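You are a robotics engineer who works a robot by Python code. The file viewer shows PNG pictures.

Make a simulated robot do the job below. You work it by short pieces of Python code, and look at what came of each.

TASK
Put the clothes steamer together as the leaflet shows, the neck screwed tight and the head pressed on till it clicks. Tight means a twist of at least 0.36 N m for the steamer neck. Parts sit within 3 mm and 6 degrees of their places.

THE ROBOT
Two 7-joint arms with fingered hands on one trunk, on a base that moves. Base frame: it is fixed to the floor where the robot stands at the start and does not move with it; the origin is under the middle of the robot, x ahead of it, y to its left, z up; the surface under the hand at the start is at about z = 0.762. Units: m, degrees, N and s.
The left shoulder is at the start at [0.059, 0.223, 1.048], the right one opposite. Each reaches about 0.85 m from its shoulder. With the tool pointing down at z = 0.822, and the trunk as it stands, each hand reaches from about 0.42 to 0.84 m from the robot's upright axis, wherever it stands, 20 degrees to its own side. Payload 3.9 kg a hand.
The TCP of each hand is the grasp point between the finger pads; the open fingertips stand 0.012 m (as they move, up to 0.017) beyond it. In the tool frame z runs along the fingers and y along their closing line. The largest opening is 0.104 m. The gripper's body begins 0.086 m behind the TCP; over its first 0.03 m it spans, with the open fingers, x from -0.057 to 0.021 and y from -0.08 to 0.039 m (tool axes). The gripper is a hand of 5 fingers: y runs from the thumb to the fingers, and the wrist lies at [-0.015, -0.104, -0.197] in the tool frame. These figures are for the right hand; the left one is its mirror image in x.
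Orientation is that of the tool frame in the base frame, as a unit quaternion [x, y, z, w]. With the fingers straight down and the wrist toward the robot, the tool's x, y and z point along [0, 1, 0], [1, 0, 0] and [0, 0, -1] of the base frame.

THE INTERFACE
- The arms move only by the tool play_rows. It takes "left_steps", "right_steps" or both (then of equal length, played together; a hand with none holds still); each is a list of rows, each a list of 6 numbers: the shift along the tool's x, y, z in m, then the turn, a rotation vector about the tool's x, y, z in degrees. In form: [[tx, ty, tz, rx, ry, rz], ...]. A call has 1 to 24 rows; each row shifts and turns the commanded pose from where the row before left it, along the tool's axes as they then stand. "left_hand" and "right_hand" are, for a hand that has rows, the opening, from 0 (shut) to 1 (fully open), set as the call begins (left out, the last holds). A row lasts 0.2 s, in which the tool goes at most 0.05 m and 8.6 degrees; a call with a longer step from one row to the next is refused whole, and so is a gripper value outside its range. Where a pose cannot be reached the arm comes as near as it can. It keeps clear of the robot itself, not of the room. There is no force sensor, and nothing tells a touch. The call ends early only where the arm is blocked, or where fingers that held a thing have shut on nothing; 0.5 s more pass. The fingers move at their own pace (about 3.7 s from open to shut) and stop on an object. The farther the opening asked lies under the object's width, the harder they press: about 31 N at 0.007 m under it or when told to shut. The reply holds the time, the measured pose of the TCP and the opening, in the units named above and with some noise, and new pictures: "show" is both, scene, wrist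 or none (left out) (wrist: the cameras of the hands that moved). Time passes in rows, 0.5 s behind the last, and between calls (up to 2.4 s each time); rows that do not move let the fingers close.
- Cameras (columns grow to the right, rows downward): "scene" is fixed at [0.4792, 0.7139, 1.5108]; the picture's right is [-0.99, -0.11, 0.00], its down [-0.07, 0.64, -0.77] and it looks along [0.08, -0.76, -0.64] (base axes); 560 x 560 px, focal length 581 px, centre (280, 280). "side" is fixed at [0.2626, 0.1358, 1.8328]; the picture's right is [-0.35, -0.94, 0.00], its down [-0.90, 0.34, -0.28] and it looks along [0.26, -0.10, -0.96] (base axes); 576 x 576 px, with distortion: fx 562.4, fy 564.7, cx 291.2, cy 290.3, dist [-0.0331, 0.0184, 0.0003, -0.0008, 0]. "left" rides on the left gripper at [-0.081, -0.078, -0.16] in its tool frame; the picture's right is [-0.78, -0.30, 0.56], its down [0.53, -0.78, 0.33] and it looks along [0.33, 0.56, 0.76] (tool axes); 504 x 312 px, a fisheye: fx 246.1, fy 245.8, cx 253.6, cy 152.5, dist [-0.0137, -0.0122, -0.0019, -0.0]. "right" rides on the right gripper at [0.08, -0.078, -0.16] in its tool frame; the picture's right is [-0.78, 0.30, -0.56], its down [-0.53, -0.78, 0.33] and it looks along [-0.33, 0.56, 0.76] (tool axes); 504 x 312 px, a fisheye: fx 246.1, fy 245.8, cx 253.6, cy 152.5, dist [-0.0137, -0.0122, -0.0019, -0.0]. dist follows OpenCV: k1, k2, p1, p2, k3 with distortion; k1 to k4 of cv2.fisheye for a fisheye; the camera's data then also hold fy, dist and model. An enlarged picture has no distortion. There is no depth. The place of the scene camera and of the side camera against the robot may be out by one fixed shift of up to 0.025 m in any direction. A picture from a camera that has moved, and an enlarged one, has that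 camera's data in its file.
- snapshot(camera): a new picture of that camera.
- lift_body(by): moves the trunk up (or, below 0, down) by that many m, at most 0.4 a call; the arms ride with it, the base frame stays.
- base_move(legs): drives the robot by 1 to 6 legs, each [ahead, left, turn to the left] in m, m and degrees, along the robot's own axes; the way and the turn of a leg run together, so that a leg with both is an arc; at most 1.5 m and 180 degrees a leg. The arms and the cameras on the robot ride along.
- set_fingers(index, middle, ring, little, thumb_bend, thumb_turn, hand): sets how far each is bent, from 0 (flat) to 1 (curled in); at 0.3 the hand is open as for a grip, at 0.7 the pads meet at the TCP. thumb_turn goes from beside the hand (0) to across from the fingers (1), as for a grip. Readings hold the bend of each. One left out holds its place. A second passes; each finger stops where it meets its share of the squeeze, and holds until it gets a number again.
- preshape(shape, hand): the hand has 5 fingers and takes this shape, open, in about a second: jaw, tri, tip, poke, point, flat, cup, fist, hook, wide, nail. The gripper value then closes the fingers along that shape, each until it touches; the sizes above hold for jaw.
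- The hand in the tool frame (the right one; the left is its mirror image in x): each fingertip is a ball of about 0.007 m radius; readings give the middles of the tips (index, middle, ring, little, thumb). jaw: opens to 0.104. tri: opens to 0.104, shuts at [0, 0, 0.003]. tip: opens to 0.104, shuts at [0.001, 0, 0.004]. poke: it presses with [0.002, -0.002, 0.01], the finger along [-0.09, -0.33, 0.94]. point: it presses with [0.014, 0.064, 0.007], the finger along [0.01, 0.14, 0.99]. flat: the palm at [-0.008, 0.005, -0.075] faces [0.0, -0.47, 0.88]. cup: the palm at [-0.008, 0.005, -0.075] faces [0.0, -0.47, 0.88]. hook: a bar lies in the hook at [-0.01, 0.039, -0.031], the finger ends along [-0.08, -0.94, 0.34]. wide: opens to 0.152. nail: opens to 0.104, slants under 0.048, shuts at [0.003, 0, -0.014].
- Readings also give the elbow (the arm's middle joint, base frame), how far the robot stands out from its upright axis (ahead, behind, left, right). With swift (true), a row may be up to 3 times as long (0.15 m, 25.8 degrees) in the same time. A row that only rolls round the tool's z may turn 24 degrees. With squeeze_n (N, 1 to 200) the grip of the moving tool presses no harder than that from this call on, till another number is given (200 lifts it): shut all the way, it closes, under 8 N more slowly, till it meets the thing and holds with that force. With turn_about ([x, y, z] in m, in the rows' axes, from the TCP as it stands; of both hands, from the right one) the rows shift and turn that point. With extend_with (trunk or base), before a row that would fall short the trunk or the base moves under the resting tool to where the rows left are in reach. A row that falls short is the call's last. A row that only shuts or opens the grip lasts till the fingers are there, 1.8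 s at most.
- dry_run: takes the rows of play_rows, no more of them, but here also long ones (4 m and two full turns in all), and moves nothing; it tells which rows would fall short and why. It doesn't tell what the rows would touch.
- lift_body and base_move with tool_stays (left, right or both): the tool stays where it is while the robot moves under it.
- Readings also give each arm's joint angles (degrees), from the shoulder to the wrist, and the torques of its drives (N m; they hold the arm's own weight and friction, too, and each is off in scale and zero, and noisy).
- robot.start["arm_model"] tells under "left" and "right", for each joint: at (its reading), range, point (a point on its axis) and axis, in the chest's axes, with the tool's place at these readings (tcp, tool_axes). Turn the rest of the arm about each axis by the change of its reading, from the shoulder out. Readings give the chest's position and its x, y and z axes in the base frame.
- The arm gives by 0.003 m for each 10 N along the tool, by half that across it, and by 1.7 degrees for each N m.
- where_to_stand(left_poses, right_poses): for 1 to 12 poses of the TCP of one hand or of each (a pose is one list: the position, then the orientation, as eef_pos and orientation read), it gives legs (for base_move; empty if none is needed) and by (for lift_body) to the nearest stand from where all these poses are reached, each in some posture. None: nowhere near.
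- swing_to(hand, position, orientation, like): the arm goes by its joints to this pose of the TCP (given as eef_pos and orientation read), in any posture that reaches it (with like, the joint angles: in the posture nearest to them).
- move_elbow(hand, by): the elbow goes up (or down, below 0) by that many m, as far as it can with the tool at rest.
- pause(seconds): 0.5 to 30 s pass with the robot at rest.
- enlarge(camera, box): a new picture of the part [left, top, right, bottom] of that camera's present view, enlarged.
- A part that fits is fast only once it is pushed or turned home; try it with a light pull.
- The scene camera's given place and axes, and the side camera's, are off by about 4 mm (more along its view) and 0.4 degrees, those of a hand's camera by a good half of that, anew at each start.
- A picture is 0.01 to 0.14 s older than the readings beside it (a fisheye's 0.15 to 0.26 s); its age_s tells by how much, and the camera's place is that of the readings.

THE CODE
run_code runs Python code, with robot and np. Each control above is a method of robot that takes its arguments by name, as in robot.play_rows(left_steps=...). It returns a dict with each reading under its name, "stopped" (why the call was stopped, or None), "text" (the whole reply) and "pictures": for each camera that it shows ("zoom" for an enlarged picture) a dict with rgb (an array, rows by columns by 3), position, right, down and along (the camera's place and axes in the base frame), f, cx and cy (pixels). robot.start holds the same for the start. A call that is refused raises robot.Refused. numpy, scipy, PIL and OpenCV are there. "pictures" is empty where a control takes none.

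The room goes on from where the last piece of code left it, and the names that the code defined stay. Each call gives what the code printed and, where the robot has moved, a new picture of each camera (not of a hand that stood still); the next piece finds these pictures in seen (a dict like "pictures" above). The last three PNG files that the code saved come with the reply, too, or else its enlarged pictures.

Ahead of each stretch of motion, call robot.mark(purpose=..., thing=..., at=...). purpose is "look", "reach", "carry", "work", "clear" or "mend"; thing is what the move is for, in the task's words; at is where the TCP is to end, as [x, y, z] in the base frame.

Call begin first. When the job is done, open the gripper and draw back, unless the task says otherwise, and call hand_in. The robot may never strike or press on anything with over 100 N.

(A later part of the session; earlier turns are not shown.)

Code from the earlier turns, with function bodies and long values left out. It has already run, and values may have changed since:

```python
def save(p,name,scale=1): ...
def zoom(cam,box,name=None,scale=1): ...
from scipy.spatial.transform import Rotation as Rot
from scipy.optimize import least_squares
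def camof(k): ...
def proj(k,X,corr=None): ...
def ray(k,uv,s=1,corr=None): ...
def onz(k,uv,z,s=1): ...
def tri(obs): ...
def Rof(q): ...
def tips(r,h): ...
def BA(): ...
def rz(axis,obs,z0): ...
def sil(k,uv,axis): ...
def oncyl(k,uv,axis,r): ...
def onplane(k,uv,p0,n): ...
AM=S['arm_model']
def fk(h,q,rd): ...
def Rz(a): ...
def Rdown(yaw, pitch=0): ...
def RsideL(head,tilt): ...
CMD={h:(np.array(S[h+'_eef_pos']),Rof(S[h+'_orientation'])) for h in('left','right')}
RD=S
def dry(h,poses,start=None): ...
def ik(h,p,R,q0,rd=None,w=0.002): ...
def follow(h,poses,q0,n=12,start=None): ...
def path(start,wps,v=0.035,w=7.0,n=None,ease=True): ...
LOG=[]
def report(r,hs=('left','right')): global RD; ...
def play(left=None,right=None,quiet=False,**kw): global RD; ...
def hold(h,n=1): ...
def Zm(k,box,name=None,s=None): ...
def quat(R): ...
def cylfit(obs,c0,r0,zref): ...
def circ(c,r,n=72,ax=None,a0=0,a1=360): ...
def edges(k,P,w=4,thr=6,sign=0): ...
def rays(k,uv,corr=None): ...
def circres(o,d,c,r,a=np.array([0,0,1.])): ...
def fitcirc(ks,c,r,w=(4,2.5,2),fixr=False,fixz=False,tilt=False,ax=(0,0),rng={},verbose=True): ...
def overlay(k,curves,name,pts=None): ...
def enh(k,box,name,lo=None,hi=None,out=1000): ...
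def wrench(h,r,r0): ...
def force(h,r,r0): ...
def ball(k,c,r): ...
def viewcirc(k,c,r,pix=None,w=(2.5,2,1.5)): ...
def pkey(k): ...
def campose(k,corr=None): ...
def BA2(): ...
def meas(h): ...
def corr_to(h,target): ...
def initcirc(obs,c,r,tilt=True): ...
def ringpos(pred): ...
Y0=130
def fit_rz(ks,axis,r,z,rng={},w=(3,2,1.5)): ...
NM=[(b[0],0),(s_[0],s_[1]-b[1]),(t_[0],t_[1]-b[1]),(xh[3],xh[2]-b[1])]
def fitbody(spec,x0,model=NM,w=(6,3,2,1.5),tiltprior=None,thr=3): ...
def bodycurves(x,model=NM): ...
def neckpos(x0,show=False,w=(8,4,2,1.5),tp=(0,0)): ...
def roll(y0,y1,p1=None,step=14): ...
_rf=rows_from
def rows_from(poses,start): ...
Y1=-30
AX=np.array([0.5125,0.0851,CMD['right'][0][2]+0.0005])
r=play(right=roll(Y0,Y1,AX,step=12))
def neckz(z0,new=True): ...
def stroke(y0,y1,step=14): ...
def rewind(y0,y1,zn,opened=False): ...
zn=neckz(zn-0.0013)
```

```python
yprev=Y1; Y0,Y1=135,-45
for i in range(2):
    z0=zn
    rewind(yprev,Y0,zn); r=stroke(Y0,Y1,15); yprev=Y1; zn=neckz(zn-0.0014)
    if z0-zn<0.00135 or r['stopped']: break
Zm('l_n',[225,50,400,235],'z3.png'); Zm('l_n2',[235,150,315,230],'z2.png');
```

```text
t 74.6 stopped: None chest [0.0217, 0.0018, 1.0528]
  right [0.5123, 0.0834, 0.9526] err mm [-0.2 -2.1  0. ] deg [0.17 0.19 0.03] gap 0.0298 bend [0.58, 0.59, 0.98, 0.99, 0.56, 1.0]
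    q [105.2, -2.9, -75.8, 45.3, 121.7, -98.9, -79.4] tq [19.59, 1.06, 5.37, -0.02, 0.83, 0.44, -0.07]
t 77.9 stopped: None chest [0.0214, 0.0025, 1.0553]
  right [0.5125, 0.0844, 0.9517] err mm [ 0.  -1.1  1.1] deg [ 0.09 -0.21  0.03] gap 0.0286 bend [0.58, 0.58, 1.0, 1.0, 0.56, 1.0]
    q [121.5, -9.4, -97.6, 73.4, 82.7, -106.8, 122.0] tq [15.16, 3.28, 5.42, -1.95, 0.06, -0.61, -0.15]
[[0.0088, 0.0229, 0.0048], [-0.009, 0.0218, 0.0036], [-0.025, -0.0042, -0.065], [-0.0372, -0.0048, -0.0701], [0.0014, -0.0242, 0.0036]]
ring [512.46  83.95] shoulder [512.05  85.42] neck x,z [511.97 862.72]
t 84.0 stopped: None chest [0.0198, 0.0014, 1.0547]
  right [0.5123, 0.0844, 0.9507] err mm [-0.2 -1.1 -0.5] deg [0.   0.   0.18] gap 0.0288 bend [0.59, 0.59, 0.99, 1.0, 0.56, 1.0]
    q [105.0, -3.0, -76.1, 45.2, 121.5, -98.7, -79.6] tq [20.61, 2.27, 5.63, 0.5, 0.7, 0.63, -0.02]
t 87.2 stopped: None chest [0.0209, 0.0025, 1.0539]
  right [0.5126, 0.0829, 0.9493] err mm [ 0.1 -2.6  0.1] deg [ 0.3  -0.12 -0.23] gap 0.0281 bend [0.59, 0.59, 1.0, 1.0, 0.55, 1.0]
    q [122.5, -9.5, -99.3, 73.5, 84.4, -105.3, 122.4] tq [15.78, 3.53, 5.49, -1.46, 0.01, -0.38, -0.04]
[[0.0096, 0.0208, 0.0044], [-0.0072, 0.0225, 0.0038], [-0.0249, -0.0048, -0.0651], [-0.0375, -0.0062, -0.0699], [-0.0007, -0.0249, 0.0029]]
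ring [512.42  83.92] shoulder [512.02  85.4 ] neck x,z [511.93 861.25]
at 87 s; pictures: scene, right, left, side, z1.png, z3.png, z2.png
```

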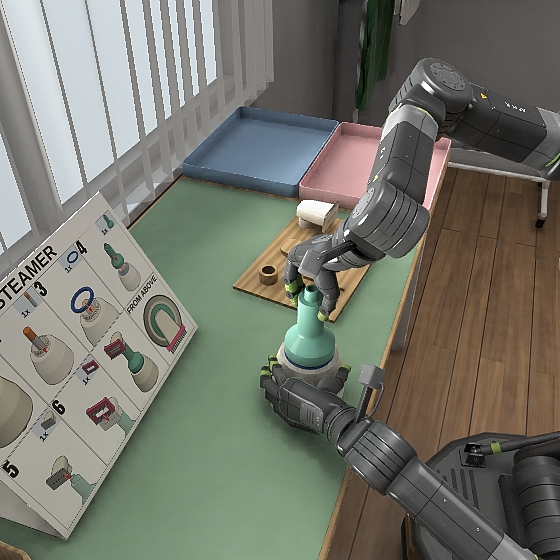

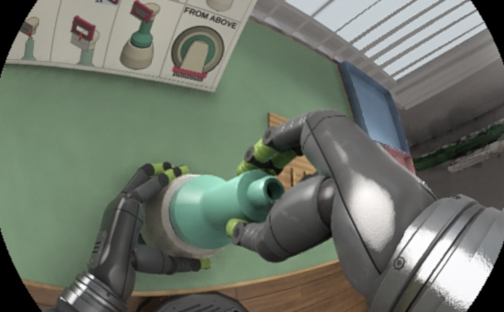

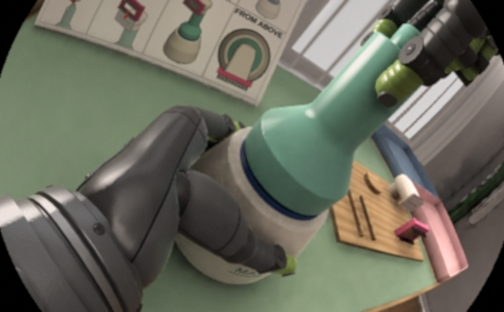

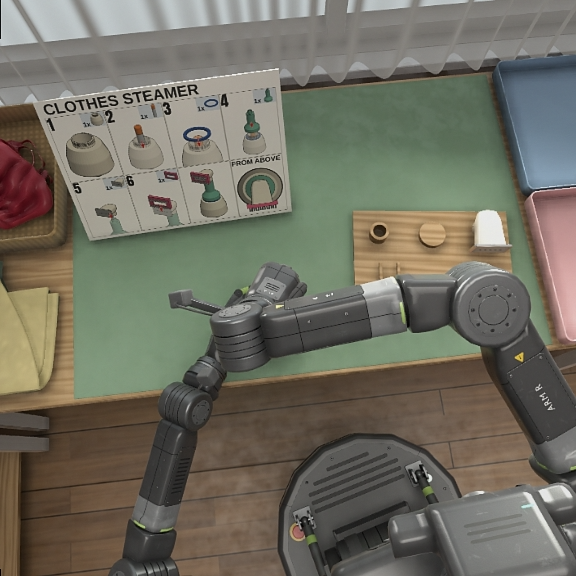

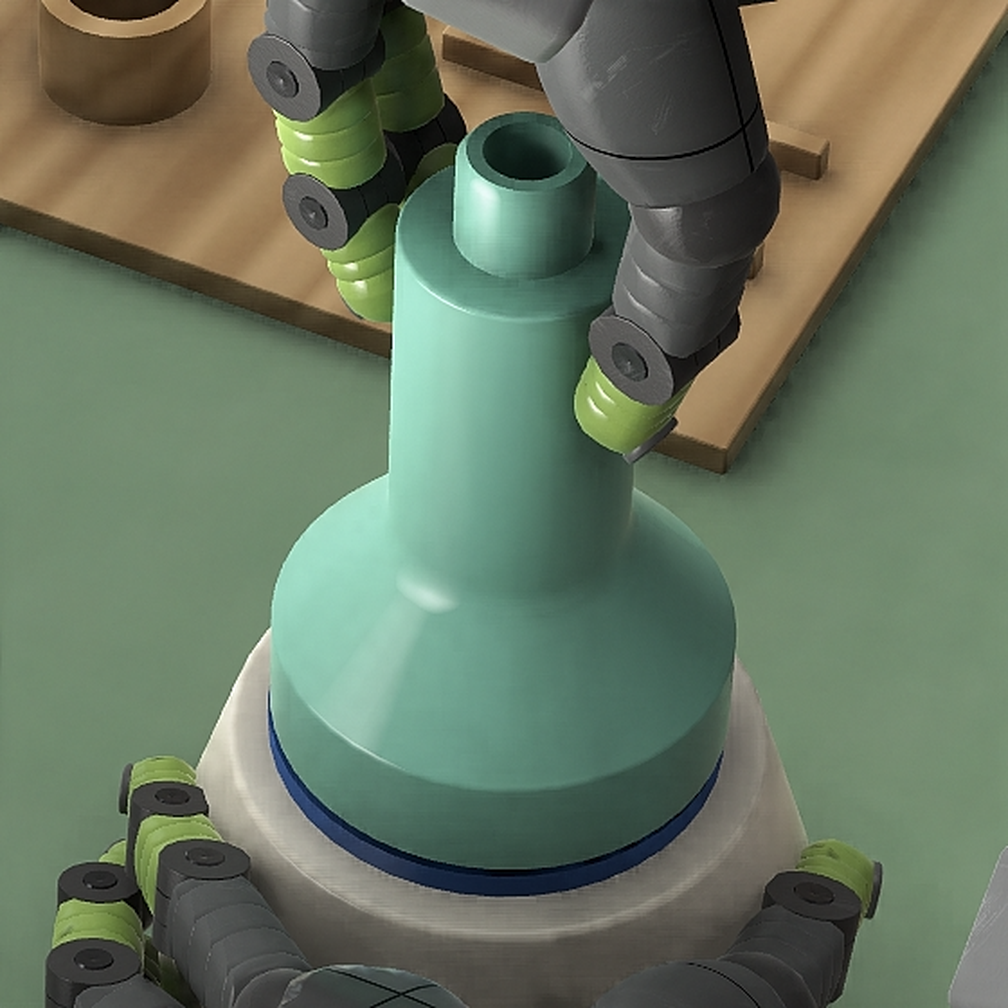

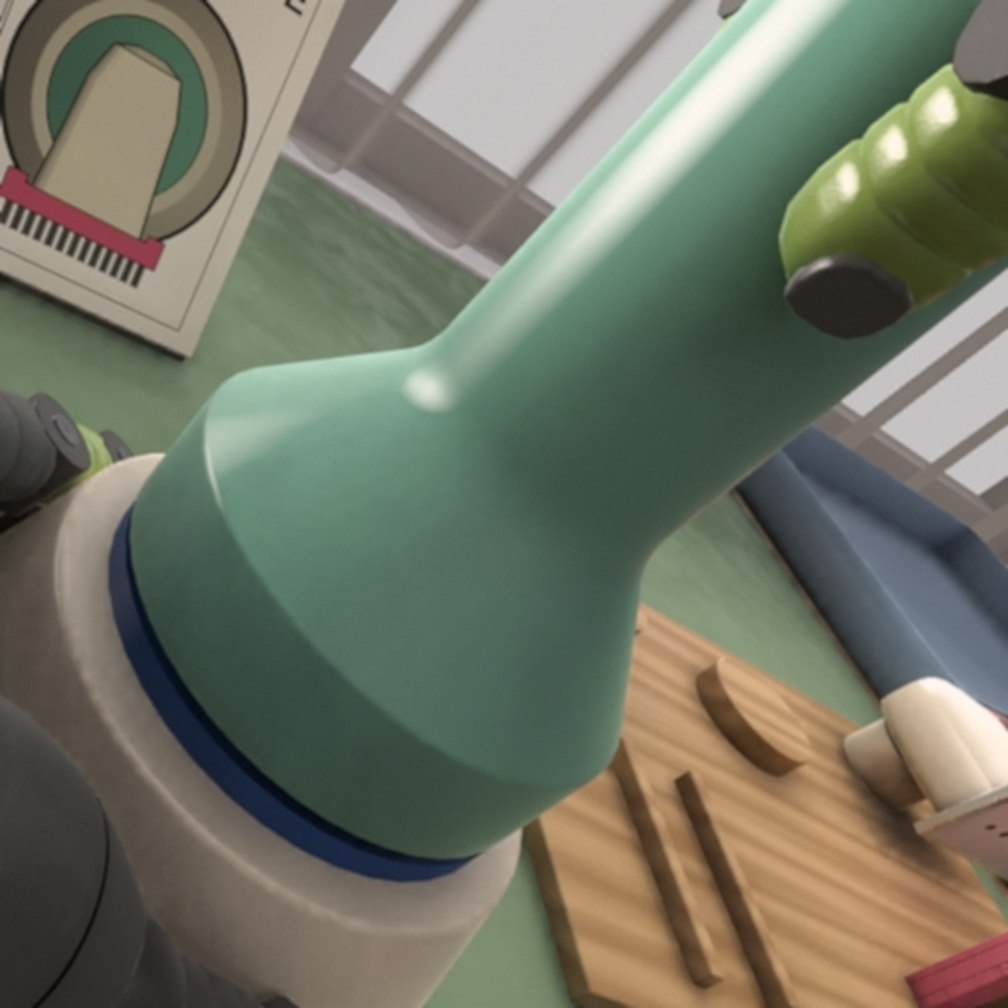

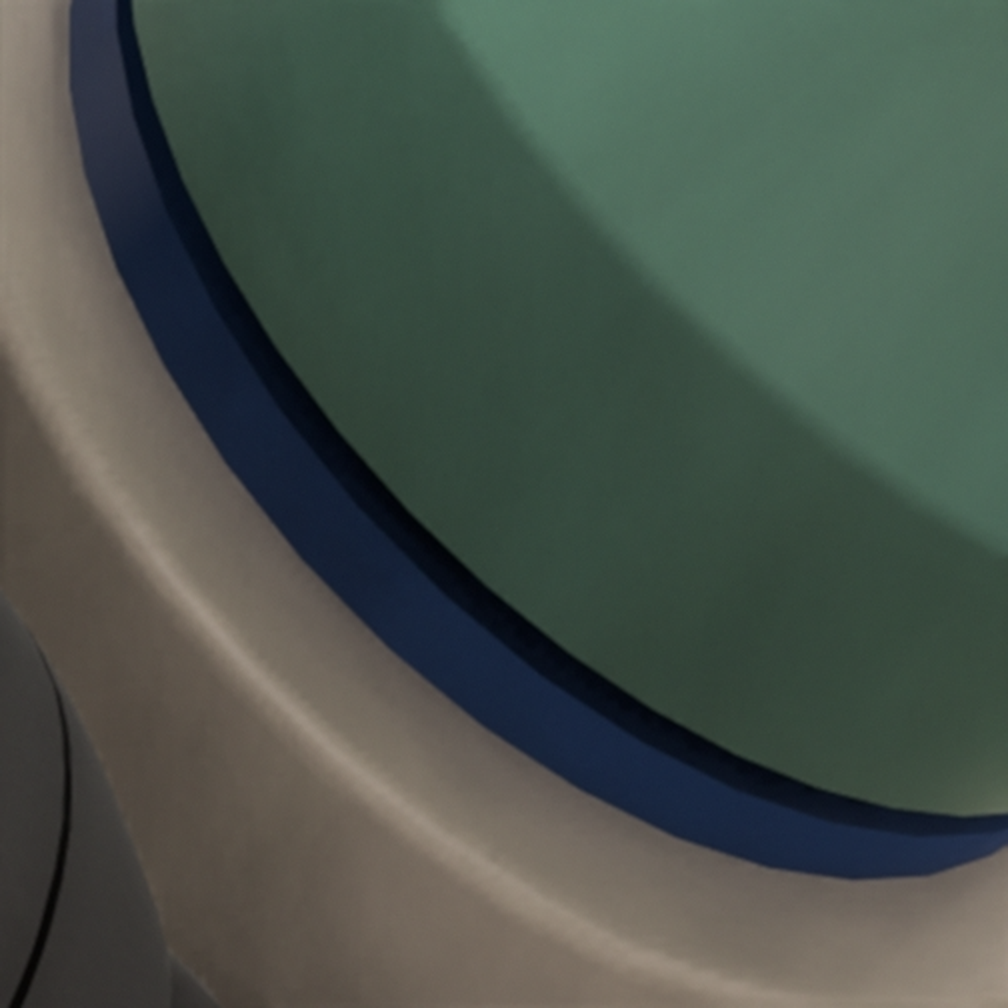

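```python
def frames(h,q,rd):
    m=AM[h]; R=np.eye(3); out=[]; C=np.array(rd['chest axes']).T
    for i in range(7):
        a=np.array(m['axis'][i]); R=R@Rot.from_rotvec(a/np.linalg.norm(a)*np.radians(q[i]-m['at'][i])).as_matrix(); out.append(C@R)
    return out
def gravY(h,r):
    q=r[h+'_joint angles']; _,_,P,A=fk(h,q,r); F=frames(h,q,r); Y=np.zeros((7,28)); g=np.array([0,0,9.81])
    for i in range(7):
        for j in range(i,7): Y[i,3*j:3*j+3]=np.cross(g,A[i])@F[j]
        Y[i,21+i]=1
    return Y
for i,r in enumerate(LOG): print(i,r['time_s'],r['right_finger_gap'],r['right_joint torques'])
```

```text
0 0.9 0.1036 [14.72, -0.12, 5.54, -0.41, -0.44, -0.31, -0.03]
1 4.8 0.1036 [14.73, 0.16, 5.63, -0.24, -0.45, -0.37, -0.09]
2 5.7 0.1022 [15.13, -0.04, 5.28, -0.51, -0.4, -0.3, -0.07]
3 12.7 0.1024 [17.66, 2.2, 6.42, 1.57, 0.21, 0.99, 0.0]
4 14.8 0.0473 [16.37, 3.03, 6.97, 2.69, 0.11, 1.05, 0.0]
5 17.1 0.018 [16.83, 3.22, 6.81, 2.55, 0.19, 1.04, -0.05]
6 21.0 0.0173 [16.88, 0.91, 6.81, 0.91, -0.3, 1.08, -0.02]
7 23.1 0.0173 [16.49, 0.93, 6.78, 1.85, -0.31, 0.92, -0.05]
8 23.8 0.0172 [16.64, 1.08, 6.34, 1.96, -0.32, 0.89, 0.01]
9 24.7 0.0177 [15.2, 1.1, 5.59, 1.41, -0.11, 0.37, -0.13]
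10 27.0 0.096 [17.04, 0.5, 7.11, 1.79, -0.21, 0.85, 0.0]
11 30.5 0.096 [14.41, 4.71, 7.21, 2.25, 0.31, 0.93, -0.05]
12 31.5 0.0895 [14.07, 5.08, 6.57, 3.03, 0.27, 1.04, -0.02]
13 33.0 0.0709 [13.57, 4.58, 7.1, 2.41, 0.34, 0.89, -0.07]
14 37.1 0.0701 [17.36, 0.34, 6.63, 1.91, -0.01, 1.14, -0.09]
15 37.8 0.0701 [17.13, 0.41, 7.07, 2.07, 0.03, 1.14, -0.05]
16 39.6 0.0701 [15.83, 1.37, 5.94, 2.02, -0.11, 0.69, -0.05]
17 41.1 0.0882 [17.51, -0.18, 7.09, 2.1, 0.09, 0.99, -0.03]
18 45.8 0.0882 [15.83, 3.44, 6.71, 1.68, 0.56, 0.75, -0.11]
19 47.5 0.0551 [15.28, 5.34, 6.64, 2.61, 0.62, 0.88, -0.03]
20 49.2 0.0298 [16.31, 3.93, 6.44, 2.13, 0.65, 0.81, -0.07]
21 49.2 0.0298 [16.31, 3.93, 6.44, 2.13, 0.65, 0.81, -0.07]
22 54.1 0.029 [18.74, 2.38, 6.44, 0.8, 0.77, 0.51, -0.01]
23 55.7 0.0293 [18.96, 1.68, 5.72, 0.94, 0.82, 0.56, 0.03]
24 56.4 0.0293 [18.04, 2.89, 4.83, 0.36, 0.32, -0.02, 0.01]
25 57.0 0.0294 [15.06, 2.37, 2.71, -0.22, -0.26, -0.4, -0.17]
26 60.7 0.0293 [12.46, 3.34, 3.94, -2.19, -0.41, 0.26, -0.07]
27 60.7 0.0293 [12.46, 3.34, 3.94, -2.19, -0.41, 0.26, -0.07]
28 61.4 0.036 [14.96, 3.19, 5.32, -2.0, -0.63, 0.06, -0.01]
29 64.0 0.0518 [19.45, 1.12, 5.45, 1.5, 0.65, 0.47, -0.11]
30 65.5 0.0306 [19.32, 0.63, 5.54, 1.01, 0.69, 0.51, -0.06]
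31 68.7 0.0292 [14.28, 3.87, 4.64, -2.48, -0.38, -0.45, -0.01]
32 70.4 0.0516 [15.47, 3.95, 5.57, -2.42, -0.7, -0.03, -0.05]
33 73.1 0.0516 [19.36, 1.66, 5.15, 0.98, 0.67, 0.41, -0.04]
34 74.6 0.0298 [19.59, 1.06, 5.37, -0.02, 0.83, 0.44, -0.07]
35 77.9 0.0286 [15.16, 3.28, 5.42, -1.95, 0.06, -0.61, -0.15]
36 79.6 0.0527 [16.16, 4.81, 5.15, -2.6, -0.54, -0.11, -0.04]
37 82.4 0.0523 [18.79, 1.09, 5.39, 0.48, 0.7, 0.34, -0.07]
38 84.0 0.0288 [20.61, 2.27, 5.63, 0.5, 0.7, 0.63, -0.02]
39 87.2 0.0281 [15.78, 3.53, 5.49, -1.46, 0.01, -0.38, -0.04]
at 87 s; pictures: none, as the robot has not moved
```

```python
FREE=[LOG[i] for i in(0,1,2,3,4,6,7,8,10,11,12,13,14,15,17,18,19,29,32,33,36,37)]
SG=np.array([.45,.55,.3,.3,.06,.06,.04])
def fitgrav():
    global GP
    Ys=np.array([gravY('right',r) for r in FREE]); ts=np.array([r['right_joint torques'] for r in FREE])
    def res(x): return np.concatenate([((Ys@x[:28]*x[28:]-ts)/SG).ravel(),(x[28:]-1)/0.05,x[:21]/np.repeat([2,2,1,1,.1,.1,.2],3),x[21:28]/(SG*3)])
    GP=least_squares(res,np.concatenate([np.zeros(28),np.ones(7)])).x
    print('resid',(Ys@GP[:28]*GP[28:]-ts).std(0).round(2),GP[28:].round(2))
fitgrav()
def ext(r):
    p,R,P,A=fk('right',r['right_joint angles'],r); J=np.concatenate([np.cross(A,p-P),A],1)
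    d=np.array(r['right_joint torques'])/GP[28:]-gravY('right',r)@GP[:28]
    return np.linalg.lstsq(J/SG[:,None],d/SG,rcond=None)[0].round(2)
print(np.array([ext(r) for r in FREE]).std(0))
for i in(22,23,24,25,26,30,31,34,35,38,39): print(i,ext(LOG[i]))
report(RD,['left']); print(RD['left_fingertips'])
def state(r): print('   wrench',ext(r),'tips',r['right_fingertips'][0],r['right_fingertips'][1],r['right_fingertips'][4])
r=rewind(Y1,Y0,zn); state(r); FREE+=LOG[-3:-1]
ycur=Y0
for y in(45,-45):
    z0=zn; r=stroke(ycur,y,13); state(r); zn=neckz(zn-0.0007); ycur=y
    if z0-zn<0.00062 or ext(r)[5]<-0.45: break
Zm('l_n2',[235,150,315,230],'z2.png');
```

```text
resid [0.3  0.35 0.23 0.23 0.05 0.06 0.03] [0.98 1.01 1.   1.02 0.99 1.   1.  ]
[1.7327 0.9462 0.7731 0.23   0.3869 0.2088]
22 [-3.02 -2.92  0.04  0.65 -0.52 -0.47]
23 [-4.45 -1.62 -0.84  0.49 -0.72 -0.54]
24 [-2.16 -3.66 -2.34  0.3  -0.31 -0.27]
25 [ 4.67 -0.58 -7.6  -0.49  1.05  0.72]
26 [ 1.78  1.84 -6.87 -0.35 -0.1  -0.13]
30 [ 3.34  3.05  1.06 -0.65  0.55  0.46]
31 [ 1.01  1.01 -2.59 -0.57  0.22 -0.48]
34 [ 8.96  5.33  2.56 -1.11  1.6   1.03]
35 [-1.56  2.15 -0.06 -0.67  0.37 -0.45]
38 [ 0.52 -0.26  2.32  0.04 -0.2  -0.15]
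39 [-4.69 -1.14 -0.36  0.18 -0.38  0.06]
t 87.2 stopped: None chest [0.0209, 0.0025, 1.0539]
  left [0.5137, 0.0877, 0.8209] err mm [1.2 4.2 1.9] deg [-0.12 -0.27 -0.11] gap 0.0948 bend [0.32, 0.29, 0.29, 0.3, 0.36, 0.97]
    q [29.5, 43.3, -29.7, 110.6, 76.1, -31.9, 49.0] tq [9.27, 5.73, 3.14, 4.73, -0.14, 0.22, -0.35]
[[-0.0057, 0.0569, 0.0027], [0.01, 0.061, 0.0036], [0.0271, 0.0607, -0.0001], [0.0435, 0.0578, -0.0207], [-0.0006, -0.0599, 0.0007]]
t 93.2 stopped: None chest [0.0205, 0.0011, 1.0553]
  right [0.511, 0.0836, 0.9507] err mm [-1.5 -1.9  0.9] deg [-0.24  0.27 -0.08] gap 0.0315 bend [0.58, 0.58, 0.98, 0.99, 0.57, 1.0]
    q [105.4, -3.0, -77.8, 44.7, 123.0, -98.3, -80.0] tq [19.27, 1.27, 5.08, -0.32, 0.64, 0.46, -0.09]
   wrench [ 9.58  5.26  1.61 -1.12  1.63  1.02] tips [0.009, 0.0232, 0.0042] [-0.0088, 0.0219, 0.0039] [-0.0001, -0.0258, 0.0031]
t 95.5 stopped: None chest [0.0209, 0.0006, 1.0549]
  right [0.512, 0.0847, 0.9489] err mm [-0.5 -0.8  0.4] deg [0.15 0.06 0.33] gap 0.0306 bend [0.58, 0.58, 1.0, 1.0, 0.58, 1.0]
    q [121.2, 15.5, -98.7, 94.2, 88.1, -55.1, 39.0] tq [16.2, 1.64, 6.64, -2.36, -0.16, 0.47, -0.05]
[[0.009, 0.0232, 0.0042], [-0.0096, 0.0227, 0.0038], [-0.0247, -0.0042, -0.0651], [-0.0377, -0.005, -0.0698], [-0.0006, -0.0245, 0.0025]]
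   wrench [ 0.36  1.3   0.5  -0.67  0.34 -0.12] tips [0.009, 0.0232, 0.0042] [-0.0096, 0.0227, 0.0038] [-0.0006, -0.0245, 0.0025]
ring [512.42  83.91] shoulder [512.03  85.37] neck x,z [511.95 860.55]
t 97.7 stopped: None chest [0.0206, 0.0021, 1.0538]
  right [0.512, 0.0848, 0.9482] err mm [-0.5 -0.7  0.9] deg [ 0.04 -0.11 -0.08] gap 0.0297 bend [0.58, 0.59, 1.0, 1.0, 0.57, 1.0]
    q [121.8, -9.5, -98.7, 73.4, 83.6, -105.8, 122.2] tq [15.24, 4.37, 5.29, -2.54, -0.39, -0.27, -0.06]
[[0.0081, 0.022, 0.0046], [-0.0084, 0.022, 0.0035], [-0.0247, -0.0042, -0.0651], [-0.0377, -0.005, -0.0698], [-0.0006, -0.0249, 0.0032]]
   wrench [ 0.43  0.83 -0.26 -0.23  0.27 -0.22] tips [0.0081, 0.022, 0.0046] [-0.0084, 0.022, 0.0035] [-0.0006, -0.0249, 0.0032]
ring [512.41  83.89] shoulder [512.02  85.38] neck x,z [511.95 859.76]
at 98 s; pictures: scene, side, z1.png, z2.png
```

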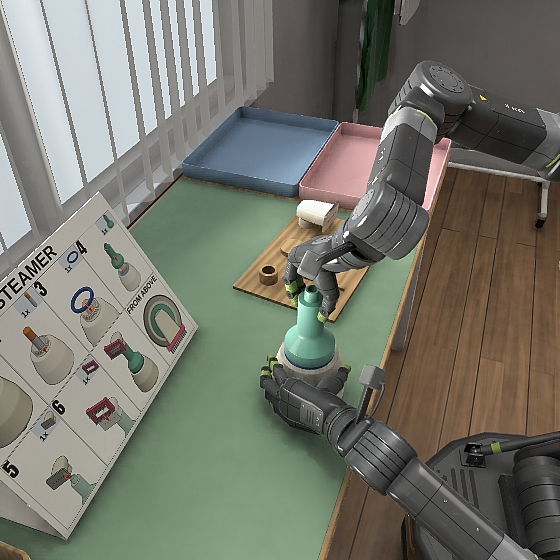

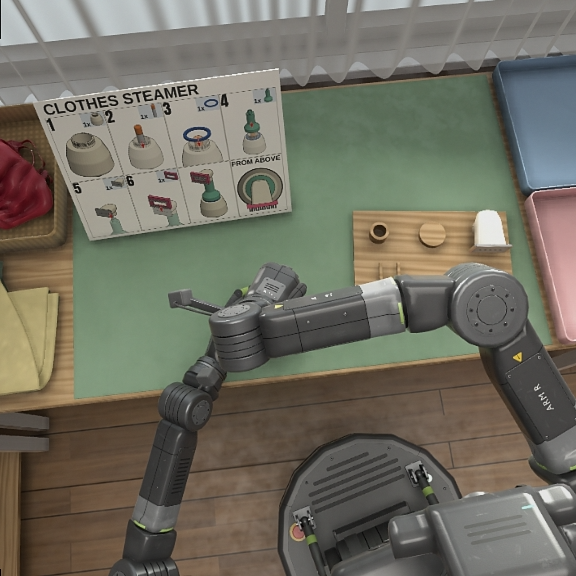

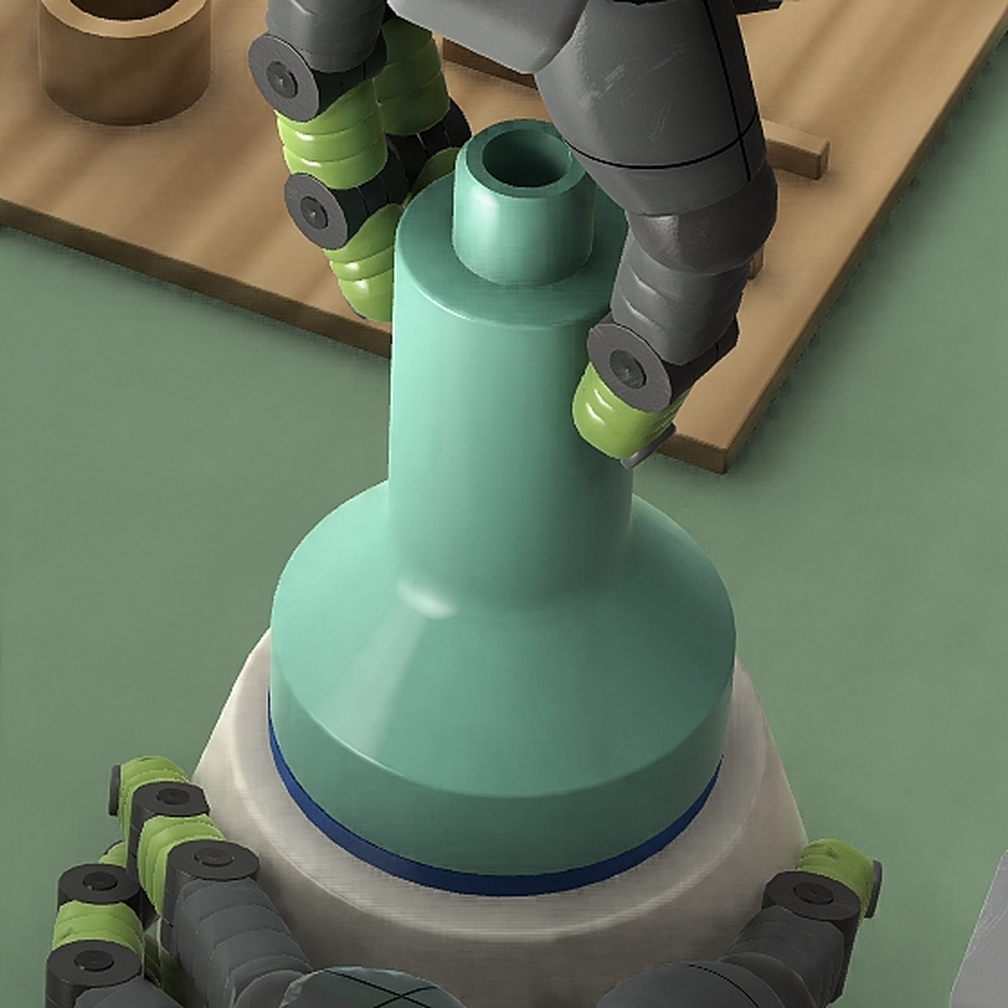

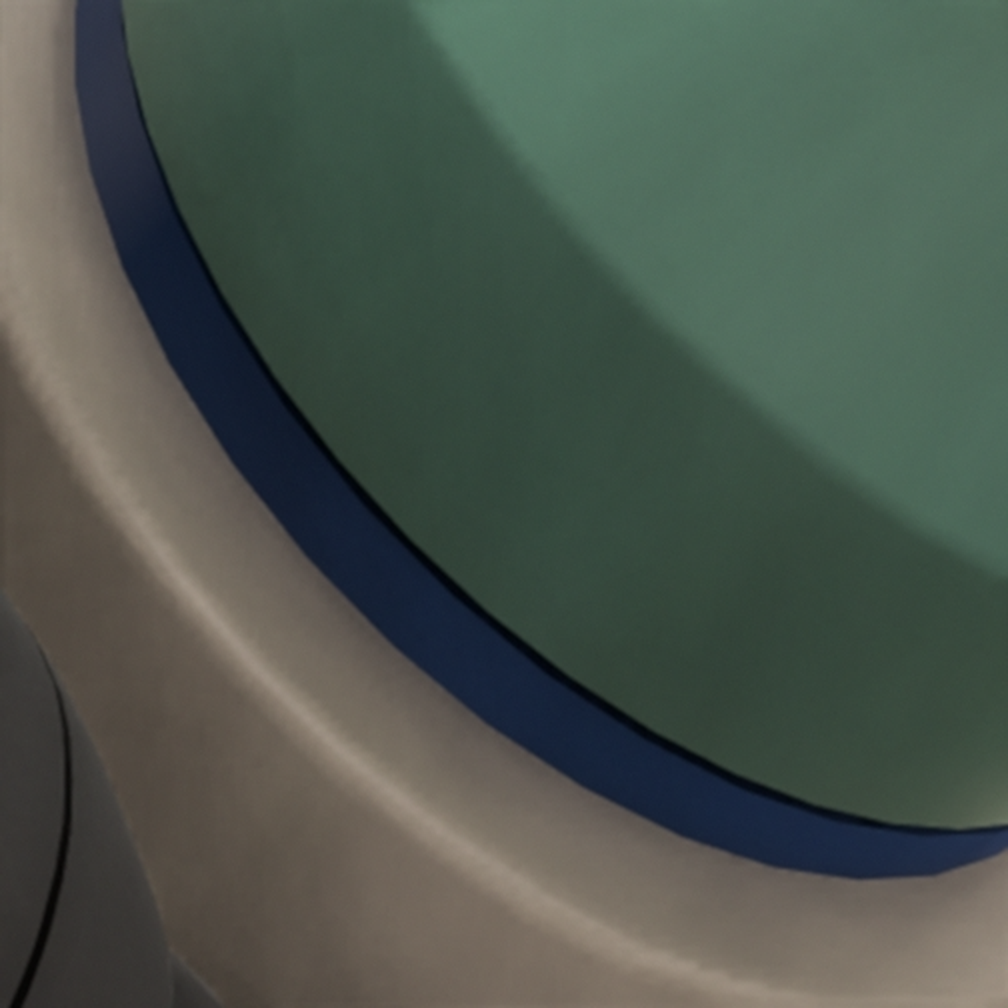

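```python
r=rewind(Y1,Y0,zn); state(r); FREE+=LOG[-3:-1]; fitgrav()
ycur=Y0
for y in(85,55,25,-5):
    z0=zn; r=play(right=roll(ycur,y,CMD['right'][0]+[0,0,-0.0004],step=10)); state(r); zn=neckz(zn-0.0003); dy=ycur-y; ycur=y
    print('   sank',round((z0-zn)*1000,2),'of',round(dy/120,2),'left tq',r['left_joint torques'])
    if z0-zn<dy/120000-0.00012 or abs(r['right_joint torques'][6]+0.05)>0.17 or r['stopped']: break
Zm('l_n2',[235,150,315,230],'z2.png');
```

```text
t 103.8 stopped: None chest [0.0228, 0.0019, 1.0533]
  right [0.512, 0.0843, 0.9483] err mm [-0.5 -1.2  0. ] deg [-0.15  0.06 -0.08] gap 0.0301 bend [0.58, 0.58, 0.98, 0.99, 0.57, 1.0]
    q [105.4, -2.7, -77.6, 45.5, 122.7, -98.1, -79.7] tq [19.15, 1.78, 5.68, 1.05, 1.01, 0.49, -0.02]
   wrench [-4.77 -2.12 -0.4   0.68 -0.7  -0.53] tips [0.0105, 0.0234, 0.0036] [-0.009, 0.0228, 0.0042] [0.0007, -0.0238, 0.0029]
resid [0.32 0.33 0.22 0.25 0.05 0.06 0.03] [0.99 1.   1.01 1.02 0.99 1.   1.  ]
t 105.7 stopped: None chest [0.0223, 0.0015, 1.0537]
  right [0.5114, 0.0842, 0.9484] err mm [-1.1 -1.3  0.5] deg [-0.11  0.12  0.07] gap 0.0292 bend [0.58, 0.58, 1.0, 1.0, 0.57, 1.0]
    q [108.6, 14.8, -85.1, 79.8, 110.0, -63.6, -21.2] tq [17.94, 1.02, 6.53, -1.38, 0.25, 0.94, -0.03]
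   wrench [ 3.88  2.92  0.07 -0.63  0.77  0.41] tips [0.0104, 0.0219, 0.0038] [-0.0105, 0.0222, 0.004] [0.0005, -0.0246, 0.0029]
ring [512.39  83.88] shoulder [512.01  85.34] neck x,z [511.93 859.41]
   sank 0.35 of 0.42 left tq [8.99, 5.88, 2.92, 5.26, -0.01, 0.1, -0.36]
t 107.2 stopped: None chest [0.0212, 0.0011, 1.0547]
  right [0.5118, 0.0847, 0.9482] err mm [-0.7 -0.8  0.7] deg [-0.04  0.25 -0.17] gap 0.0296 bend [0.58, 0.59, 1.0, 1.0, 0.57, 1.0]
    q [117.1, 16.6, -94.9, 91.9, 92.3, -55.1, 24.4] tq [17.27, 2.55, 6.81, -3.0, -0.75, 1.0, -0.04]
   wrench [ 2.26  0.21  0.15 -0.1  -0.15 -0.19] tips [0.0085, 0.0225, 0.0035] [-0.0105, 0.0222, 0.004] [0.002, -0.0236, 0.0037]
ring [512.4   83.88] shoulder [512.    85.34] neck x,z [511.93 859.19]
   sank 0.21 of 0.25 left tq [9.14, 6.14, 2.66, 5.22, 0.07, 0.01, -0.34]
t 108.5 stopped: None chest [0.0218, 0.0018, 1.0532]
  right [0.5123, 0.085, 0.9475] err mm [-0.2 -0.5  0.4] deg [-0.04  0.16  0.16] gap 0.0295 bend [0.58, 0.59, 1.0, 1.0, 0.57, 1.0]
    q [125.4, 11.2, -102.2, 96.1, 80.8, -62.4, 66.0] tq [16.07, 3.12, 5.77, -3.96, -0.64, 0.12, 0.03]
   wrench [ 2.87  1.1   0.84 -0.6   0.49 -0.3 ] tips [0.0085, 0.0225, 0.0035] [-0.0105, 0.0222, 0.004] [0.0002, -0.0237, 0.0022]
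ring [512.4   83.87] shoulder [512.    85.34] neck x,z [511.94 858.96]
   sank 0.23 of 0.25 left tq [8.39, 6.01, 2.86, 5.34, -0.09, 0.16, -0.33]
t 109.8 stopped: None chest [0.0217, 0.0023, 1.0535]
  right [0.5125, 0.0847, 0.9474] err mm [ 0.  -0.8  0.7] deg [0.18 0.32 0.22] gap 0.0295 bend [0.58, 0.59, 1.0, 1.0, 0.57, 1.0]
    q [129.1, 2.3, -105.0, 91.7, 81.9, -77.6, 95.5] tq [14.92, 5.25, 5.16, -3.37, -0.69, -0.57, -0.14]
   wrench [-0.41 -3.05  0.75 -0.08 -0.04 -0.07] tips [0.0085, 0.0225, 0.0035] [-0.0105, 0.0222, 0.004] [0.0013, -0.0243, 0.0031]
ring [512.36  83.73] shoulder [511.98  85.19] neck x,z [511.89 858.87]
   sank 0.09 of 0.25 left tq [8.98, 5.82, 2.73, 4.73, -0.2, -0.03, -0.32]
at 110 s; pictures: scene, right, side, z1.png, z2.png
```

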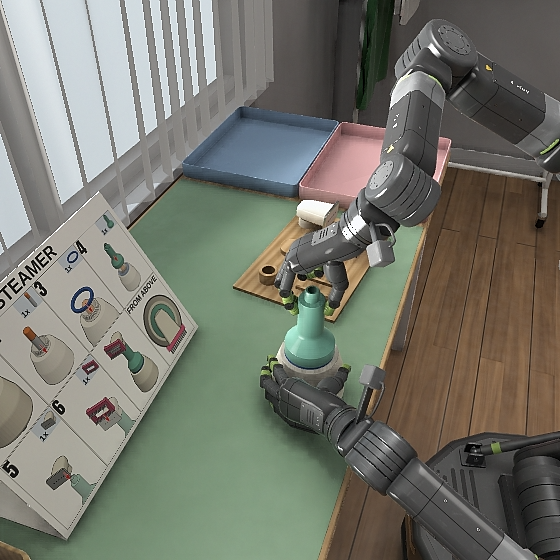

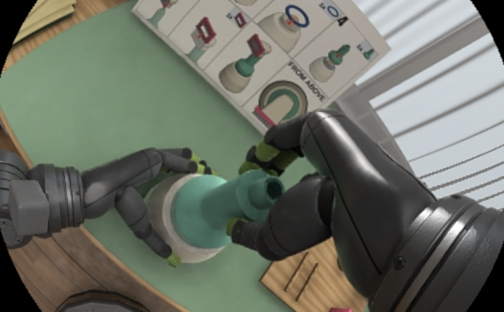

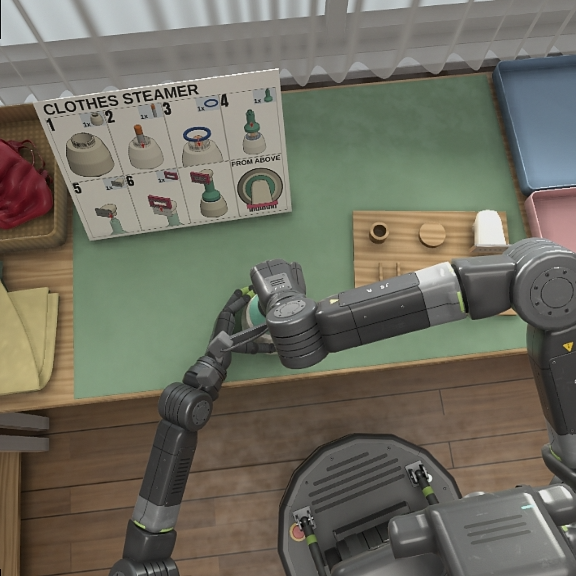

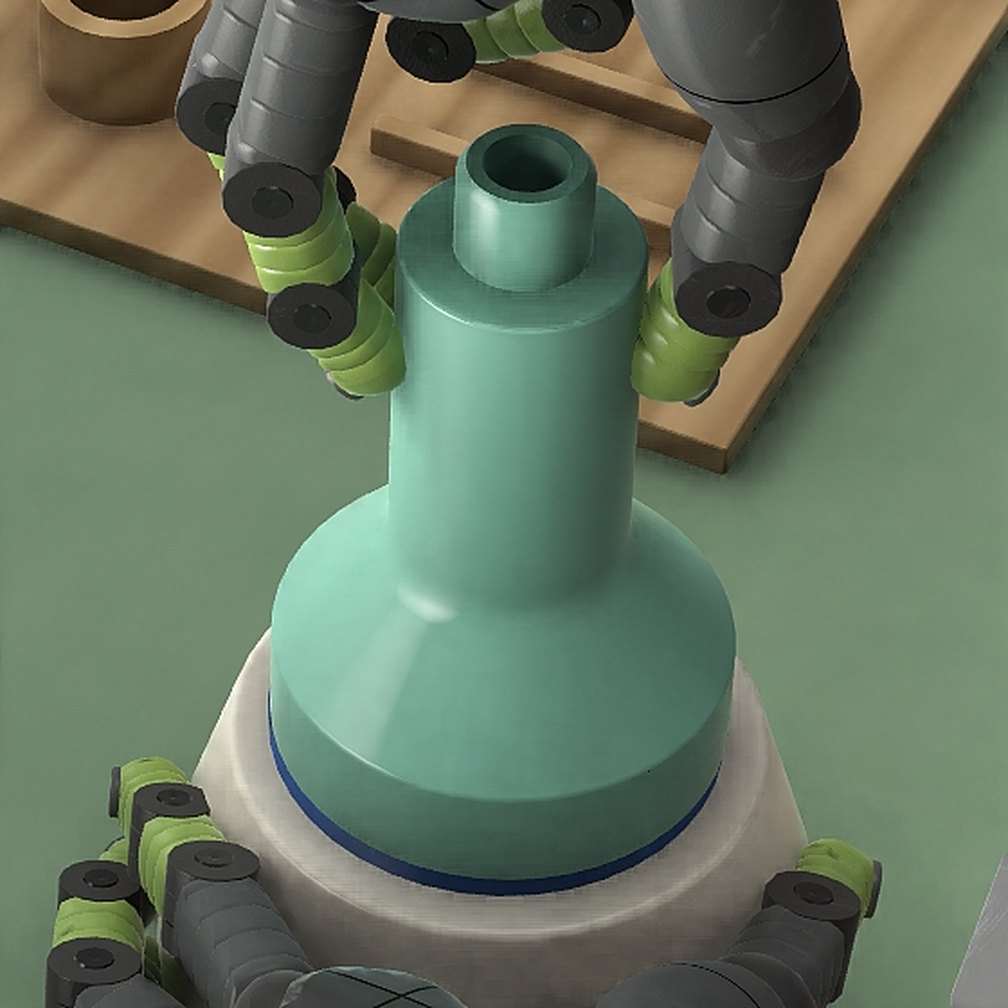

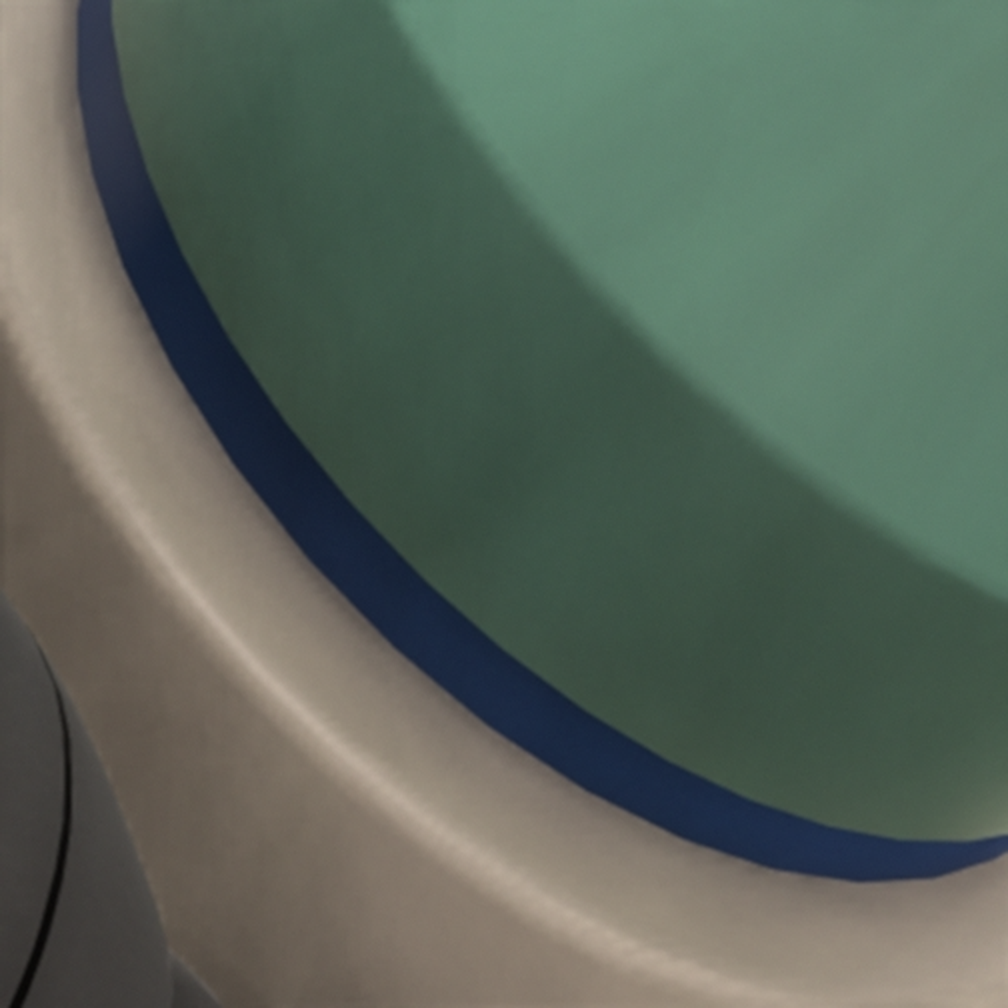

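```python
for y in(-25,-45):
    z0=zn; r=play(right=roll(ycur,y,CMD['right'][0]+[0,0,-0.0002],step=10)); state(r); zn=neckz(zn-0.0002); dy=ycur-y; ycur=y
    print('   sank',round((z0-zn)*1000,2),'of',round(dy/120,2),'left tq',r['left_joint torques'])
    if abs(r['right_joint torques'][6]+0.05)>0.2 or r['stopped']: break
Zm('l_n2',[170,130,340,300],'z2.png');
```

```text
t 111.0 stopped: None chest [0.0218, 0.0023, 1.0536]
  right [0.5127, 0.0832, 0.9477] err mm [ 0.2 -2.3  1.2] deg [ 0.06 -0.1  -0.07] gap 0.0286 bend [0.58, 0.58, 1.0, 1.0, 0.58, 1.0]
    q [126.2, -3.7, -102.4, 84.1, 83.0, -92.2, 110.1] tq [15.94, 4.85, 4.86, -3.18, -0.57, -0.74, -0.06]
   wrench [-0.26 -0.99  1.14 -0.39  0.15 -0.32] tips [0.0085, 0.0225, 0.0035] [-0.0085, 0.0229, 0.0039] [-0.0009, -0.0236, 0.0024]
ring [512.25  83.17] shoulder [511.91  84.61] neck x,z [511.76 859.4 ]
   sank -0.53 of 0.17 left tq [8.19, 6.47, 2.92, 4.88, -0.15, 0.13, -0.33]
t 112.2 stopped: None chest [0.0215, 0.0034, 1.053]
  right [0.513, 0.0851, 0.9467] err mm [ 0.5 -0.4  0.4] deg [-0.19  0.17  0.03] gap 0.0286 bend [0.58, 0.58, 1.0, 1.0, 0.57, 1.0]
    q [120.0, -9.4, -96.5, 73.2, 81.1, -107.9, 121.8] tq [14.19, 3.96, 4.66, -2.0, -0.03, -0.6, -0.08]
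   wrench [-0.44  0.18 -2.35 -0.41  0.3  -0.38] tips [0.0091, 0.0224, 0.0037] [-0.0093, 0.022, 0.0046] [0.0001, -0.0241, 0.003]
ring [512.4   83.79] shoulder [511.98  85.25] neck x,z [511.9  858.44]
   sank 0.96 of 0.17 left tq [8.22, 6.4, 2.85, 5.12, -0.02, 0.13, -0.36]
at 112 s; pictures: scene, right, side, z1.png, z2.png
```

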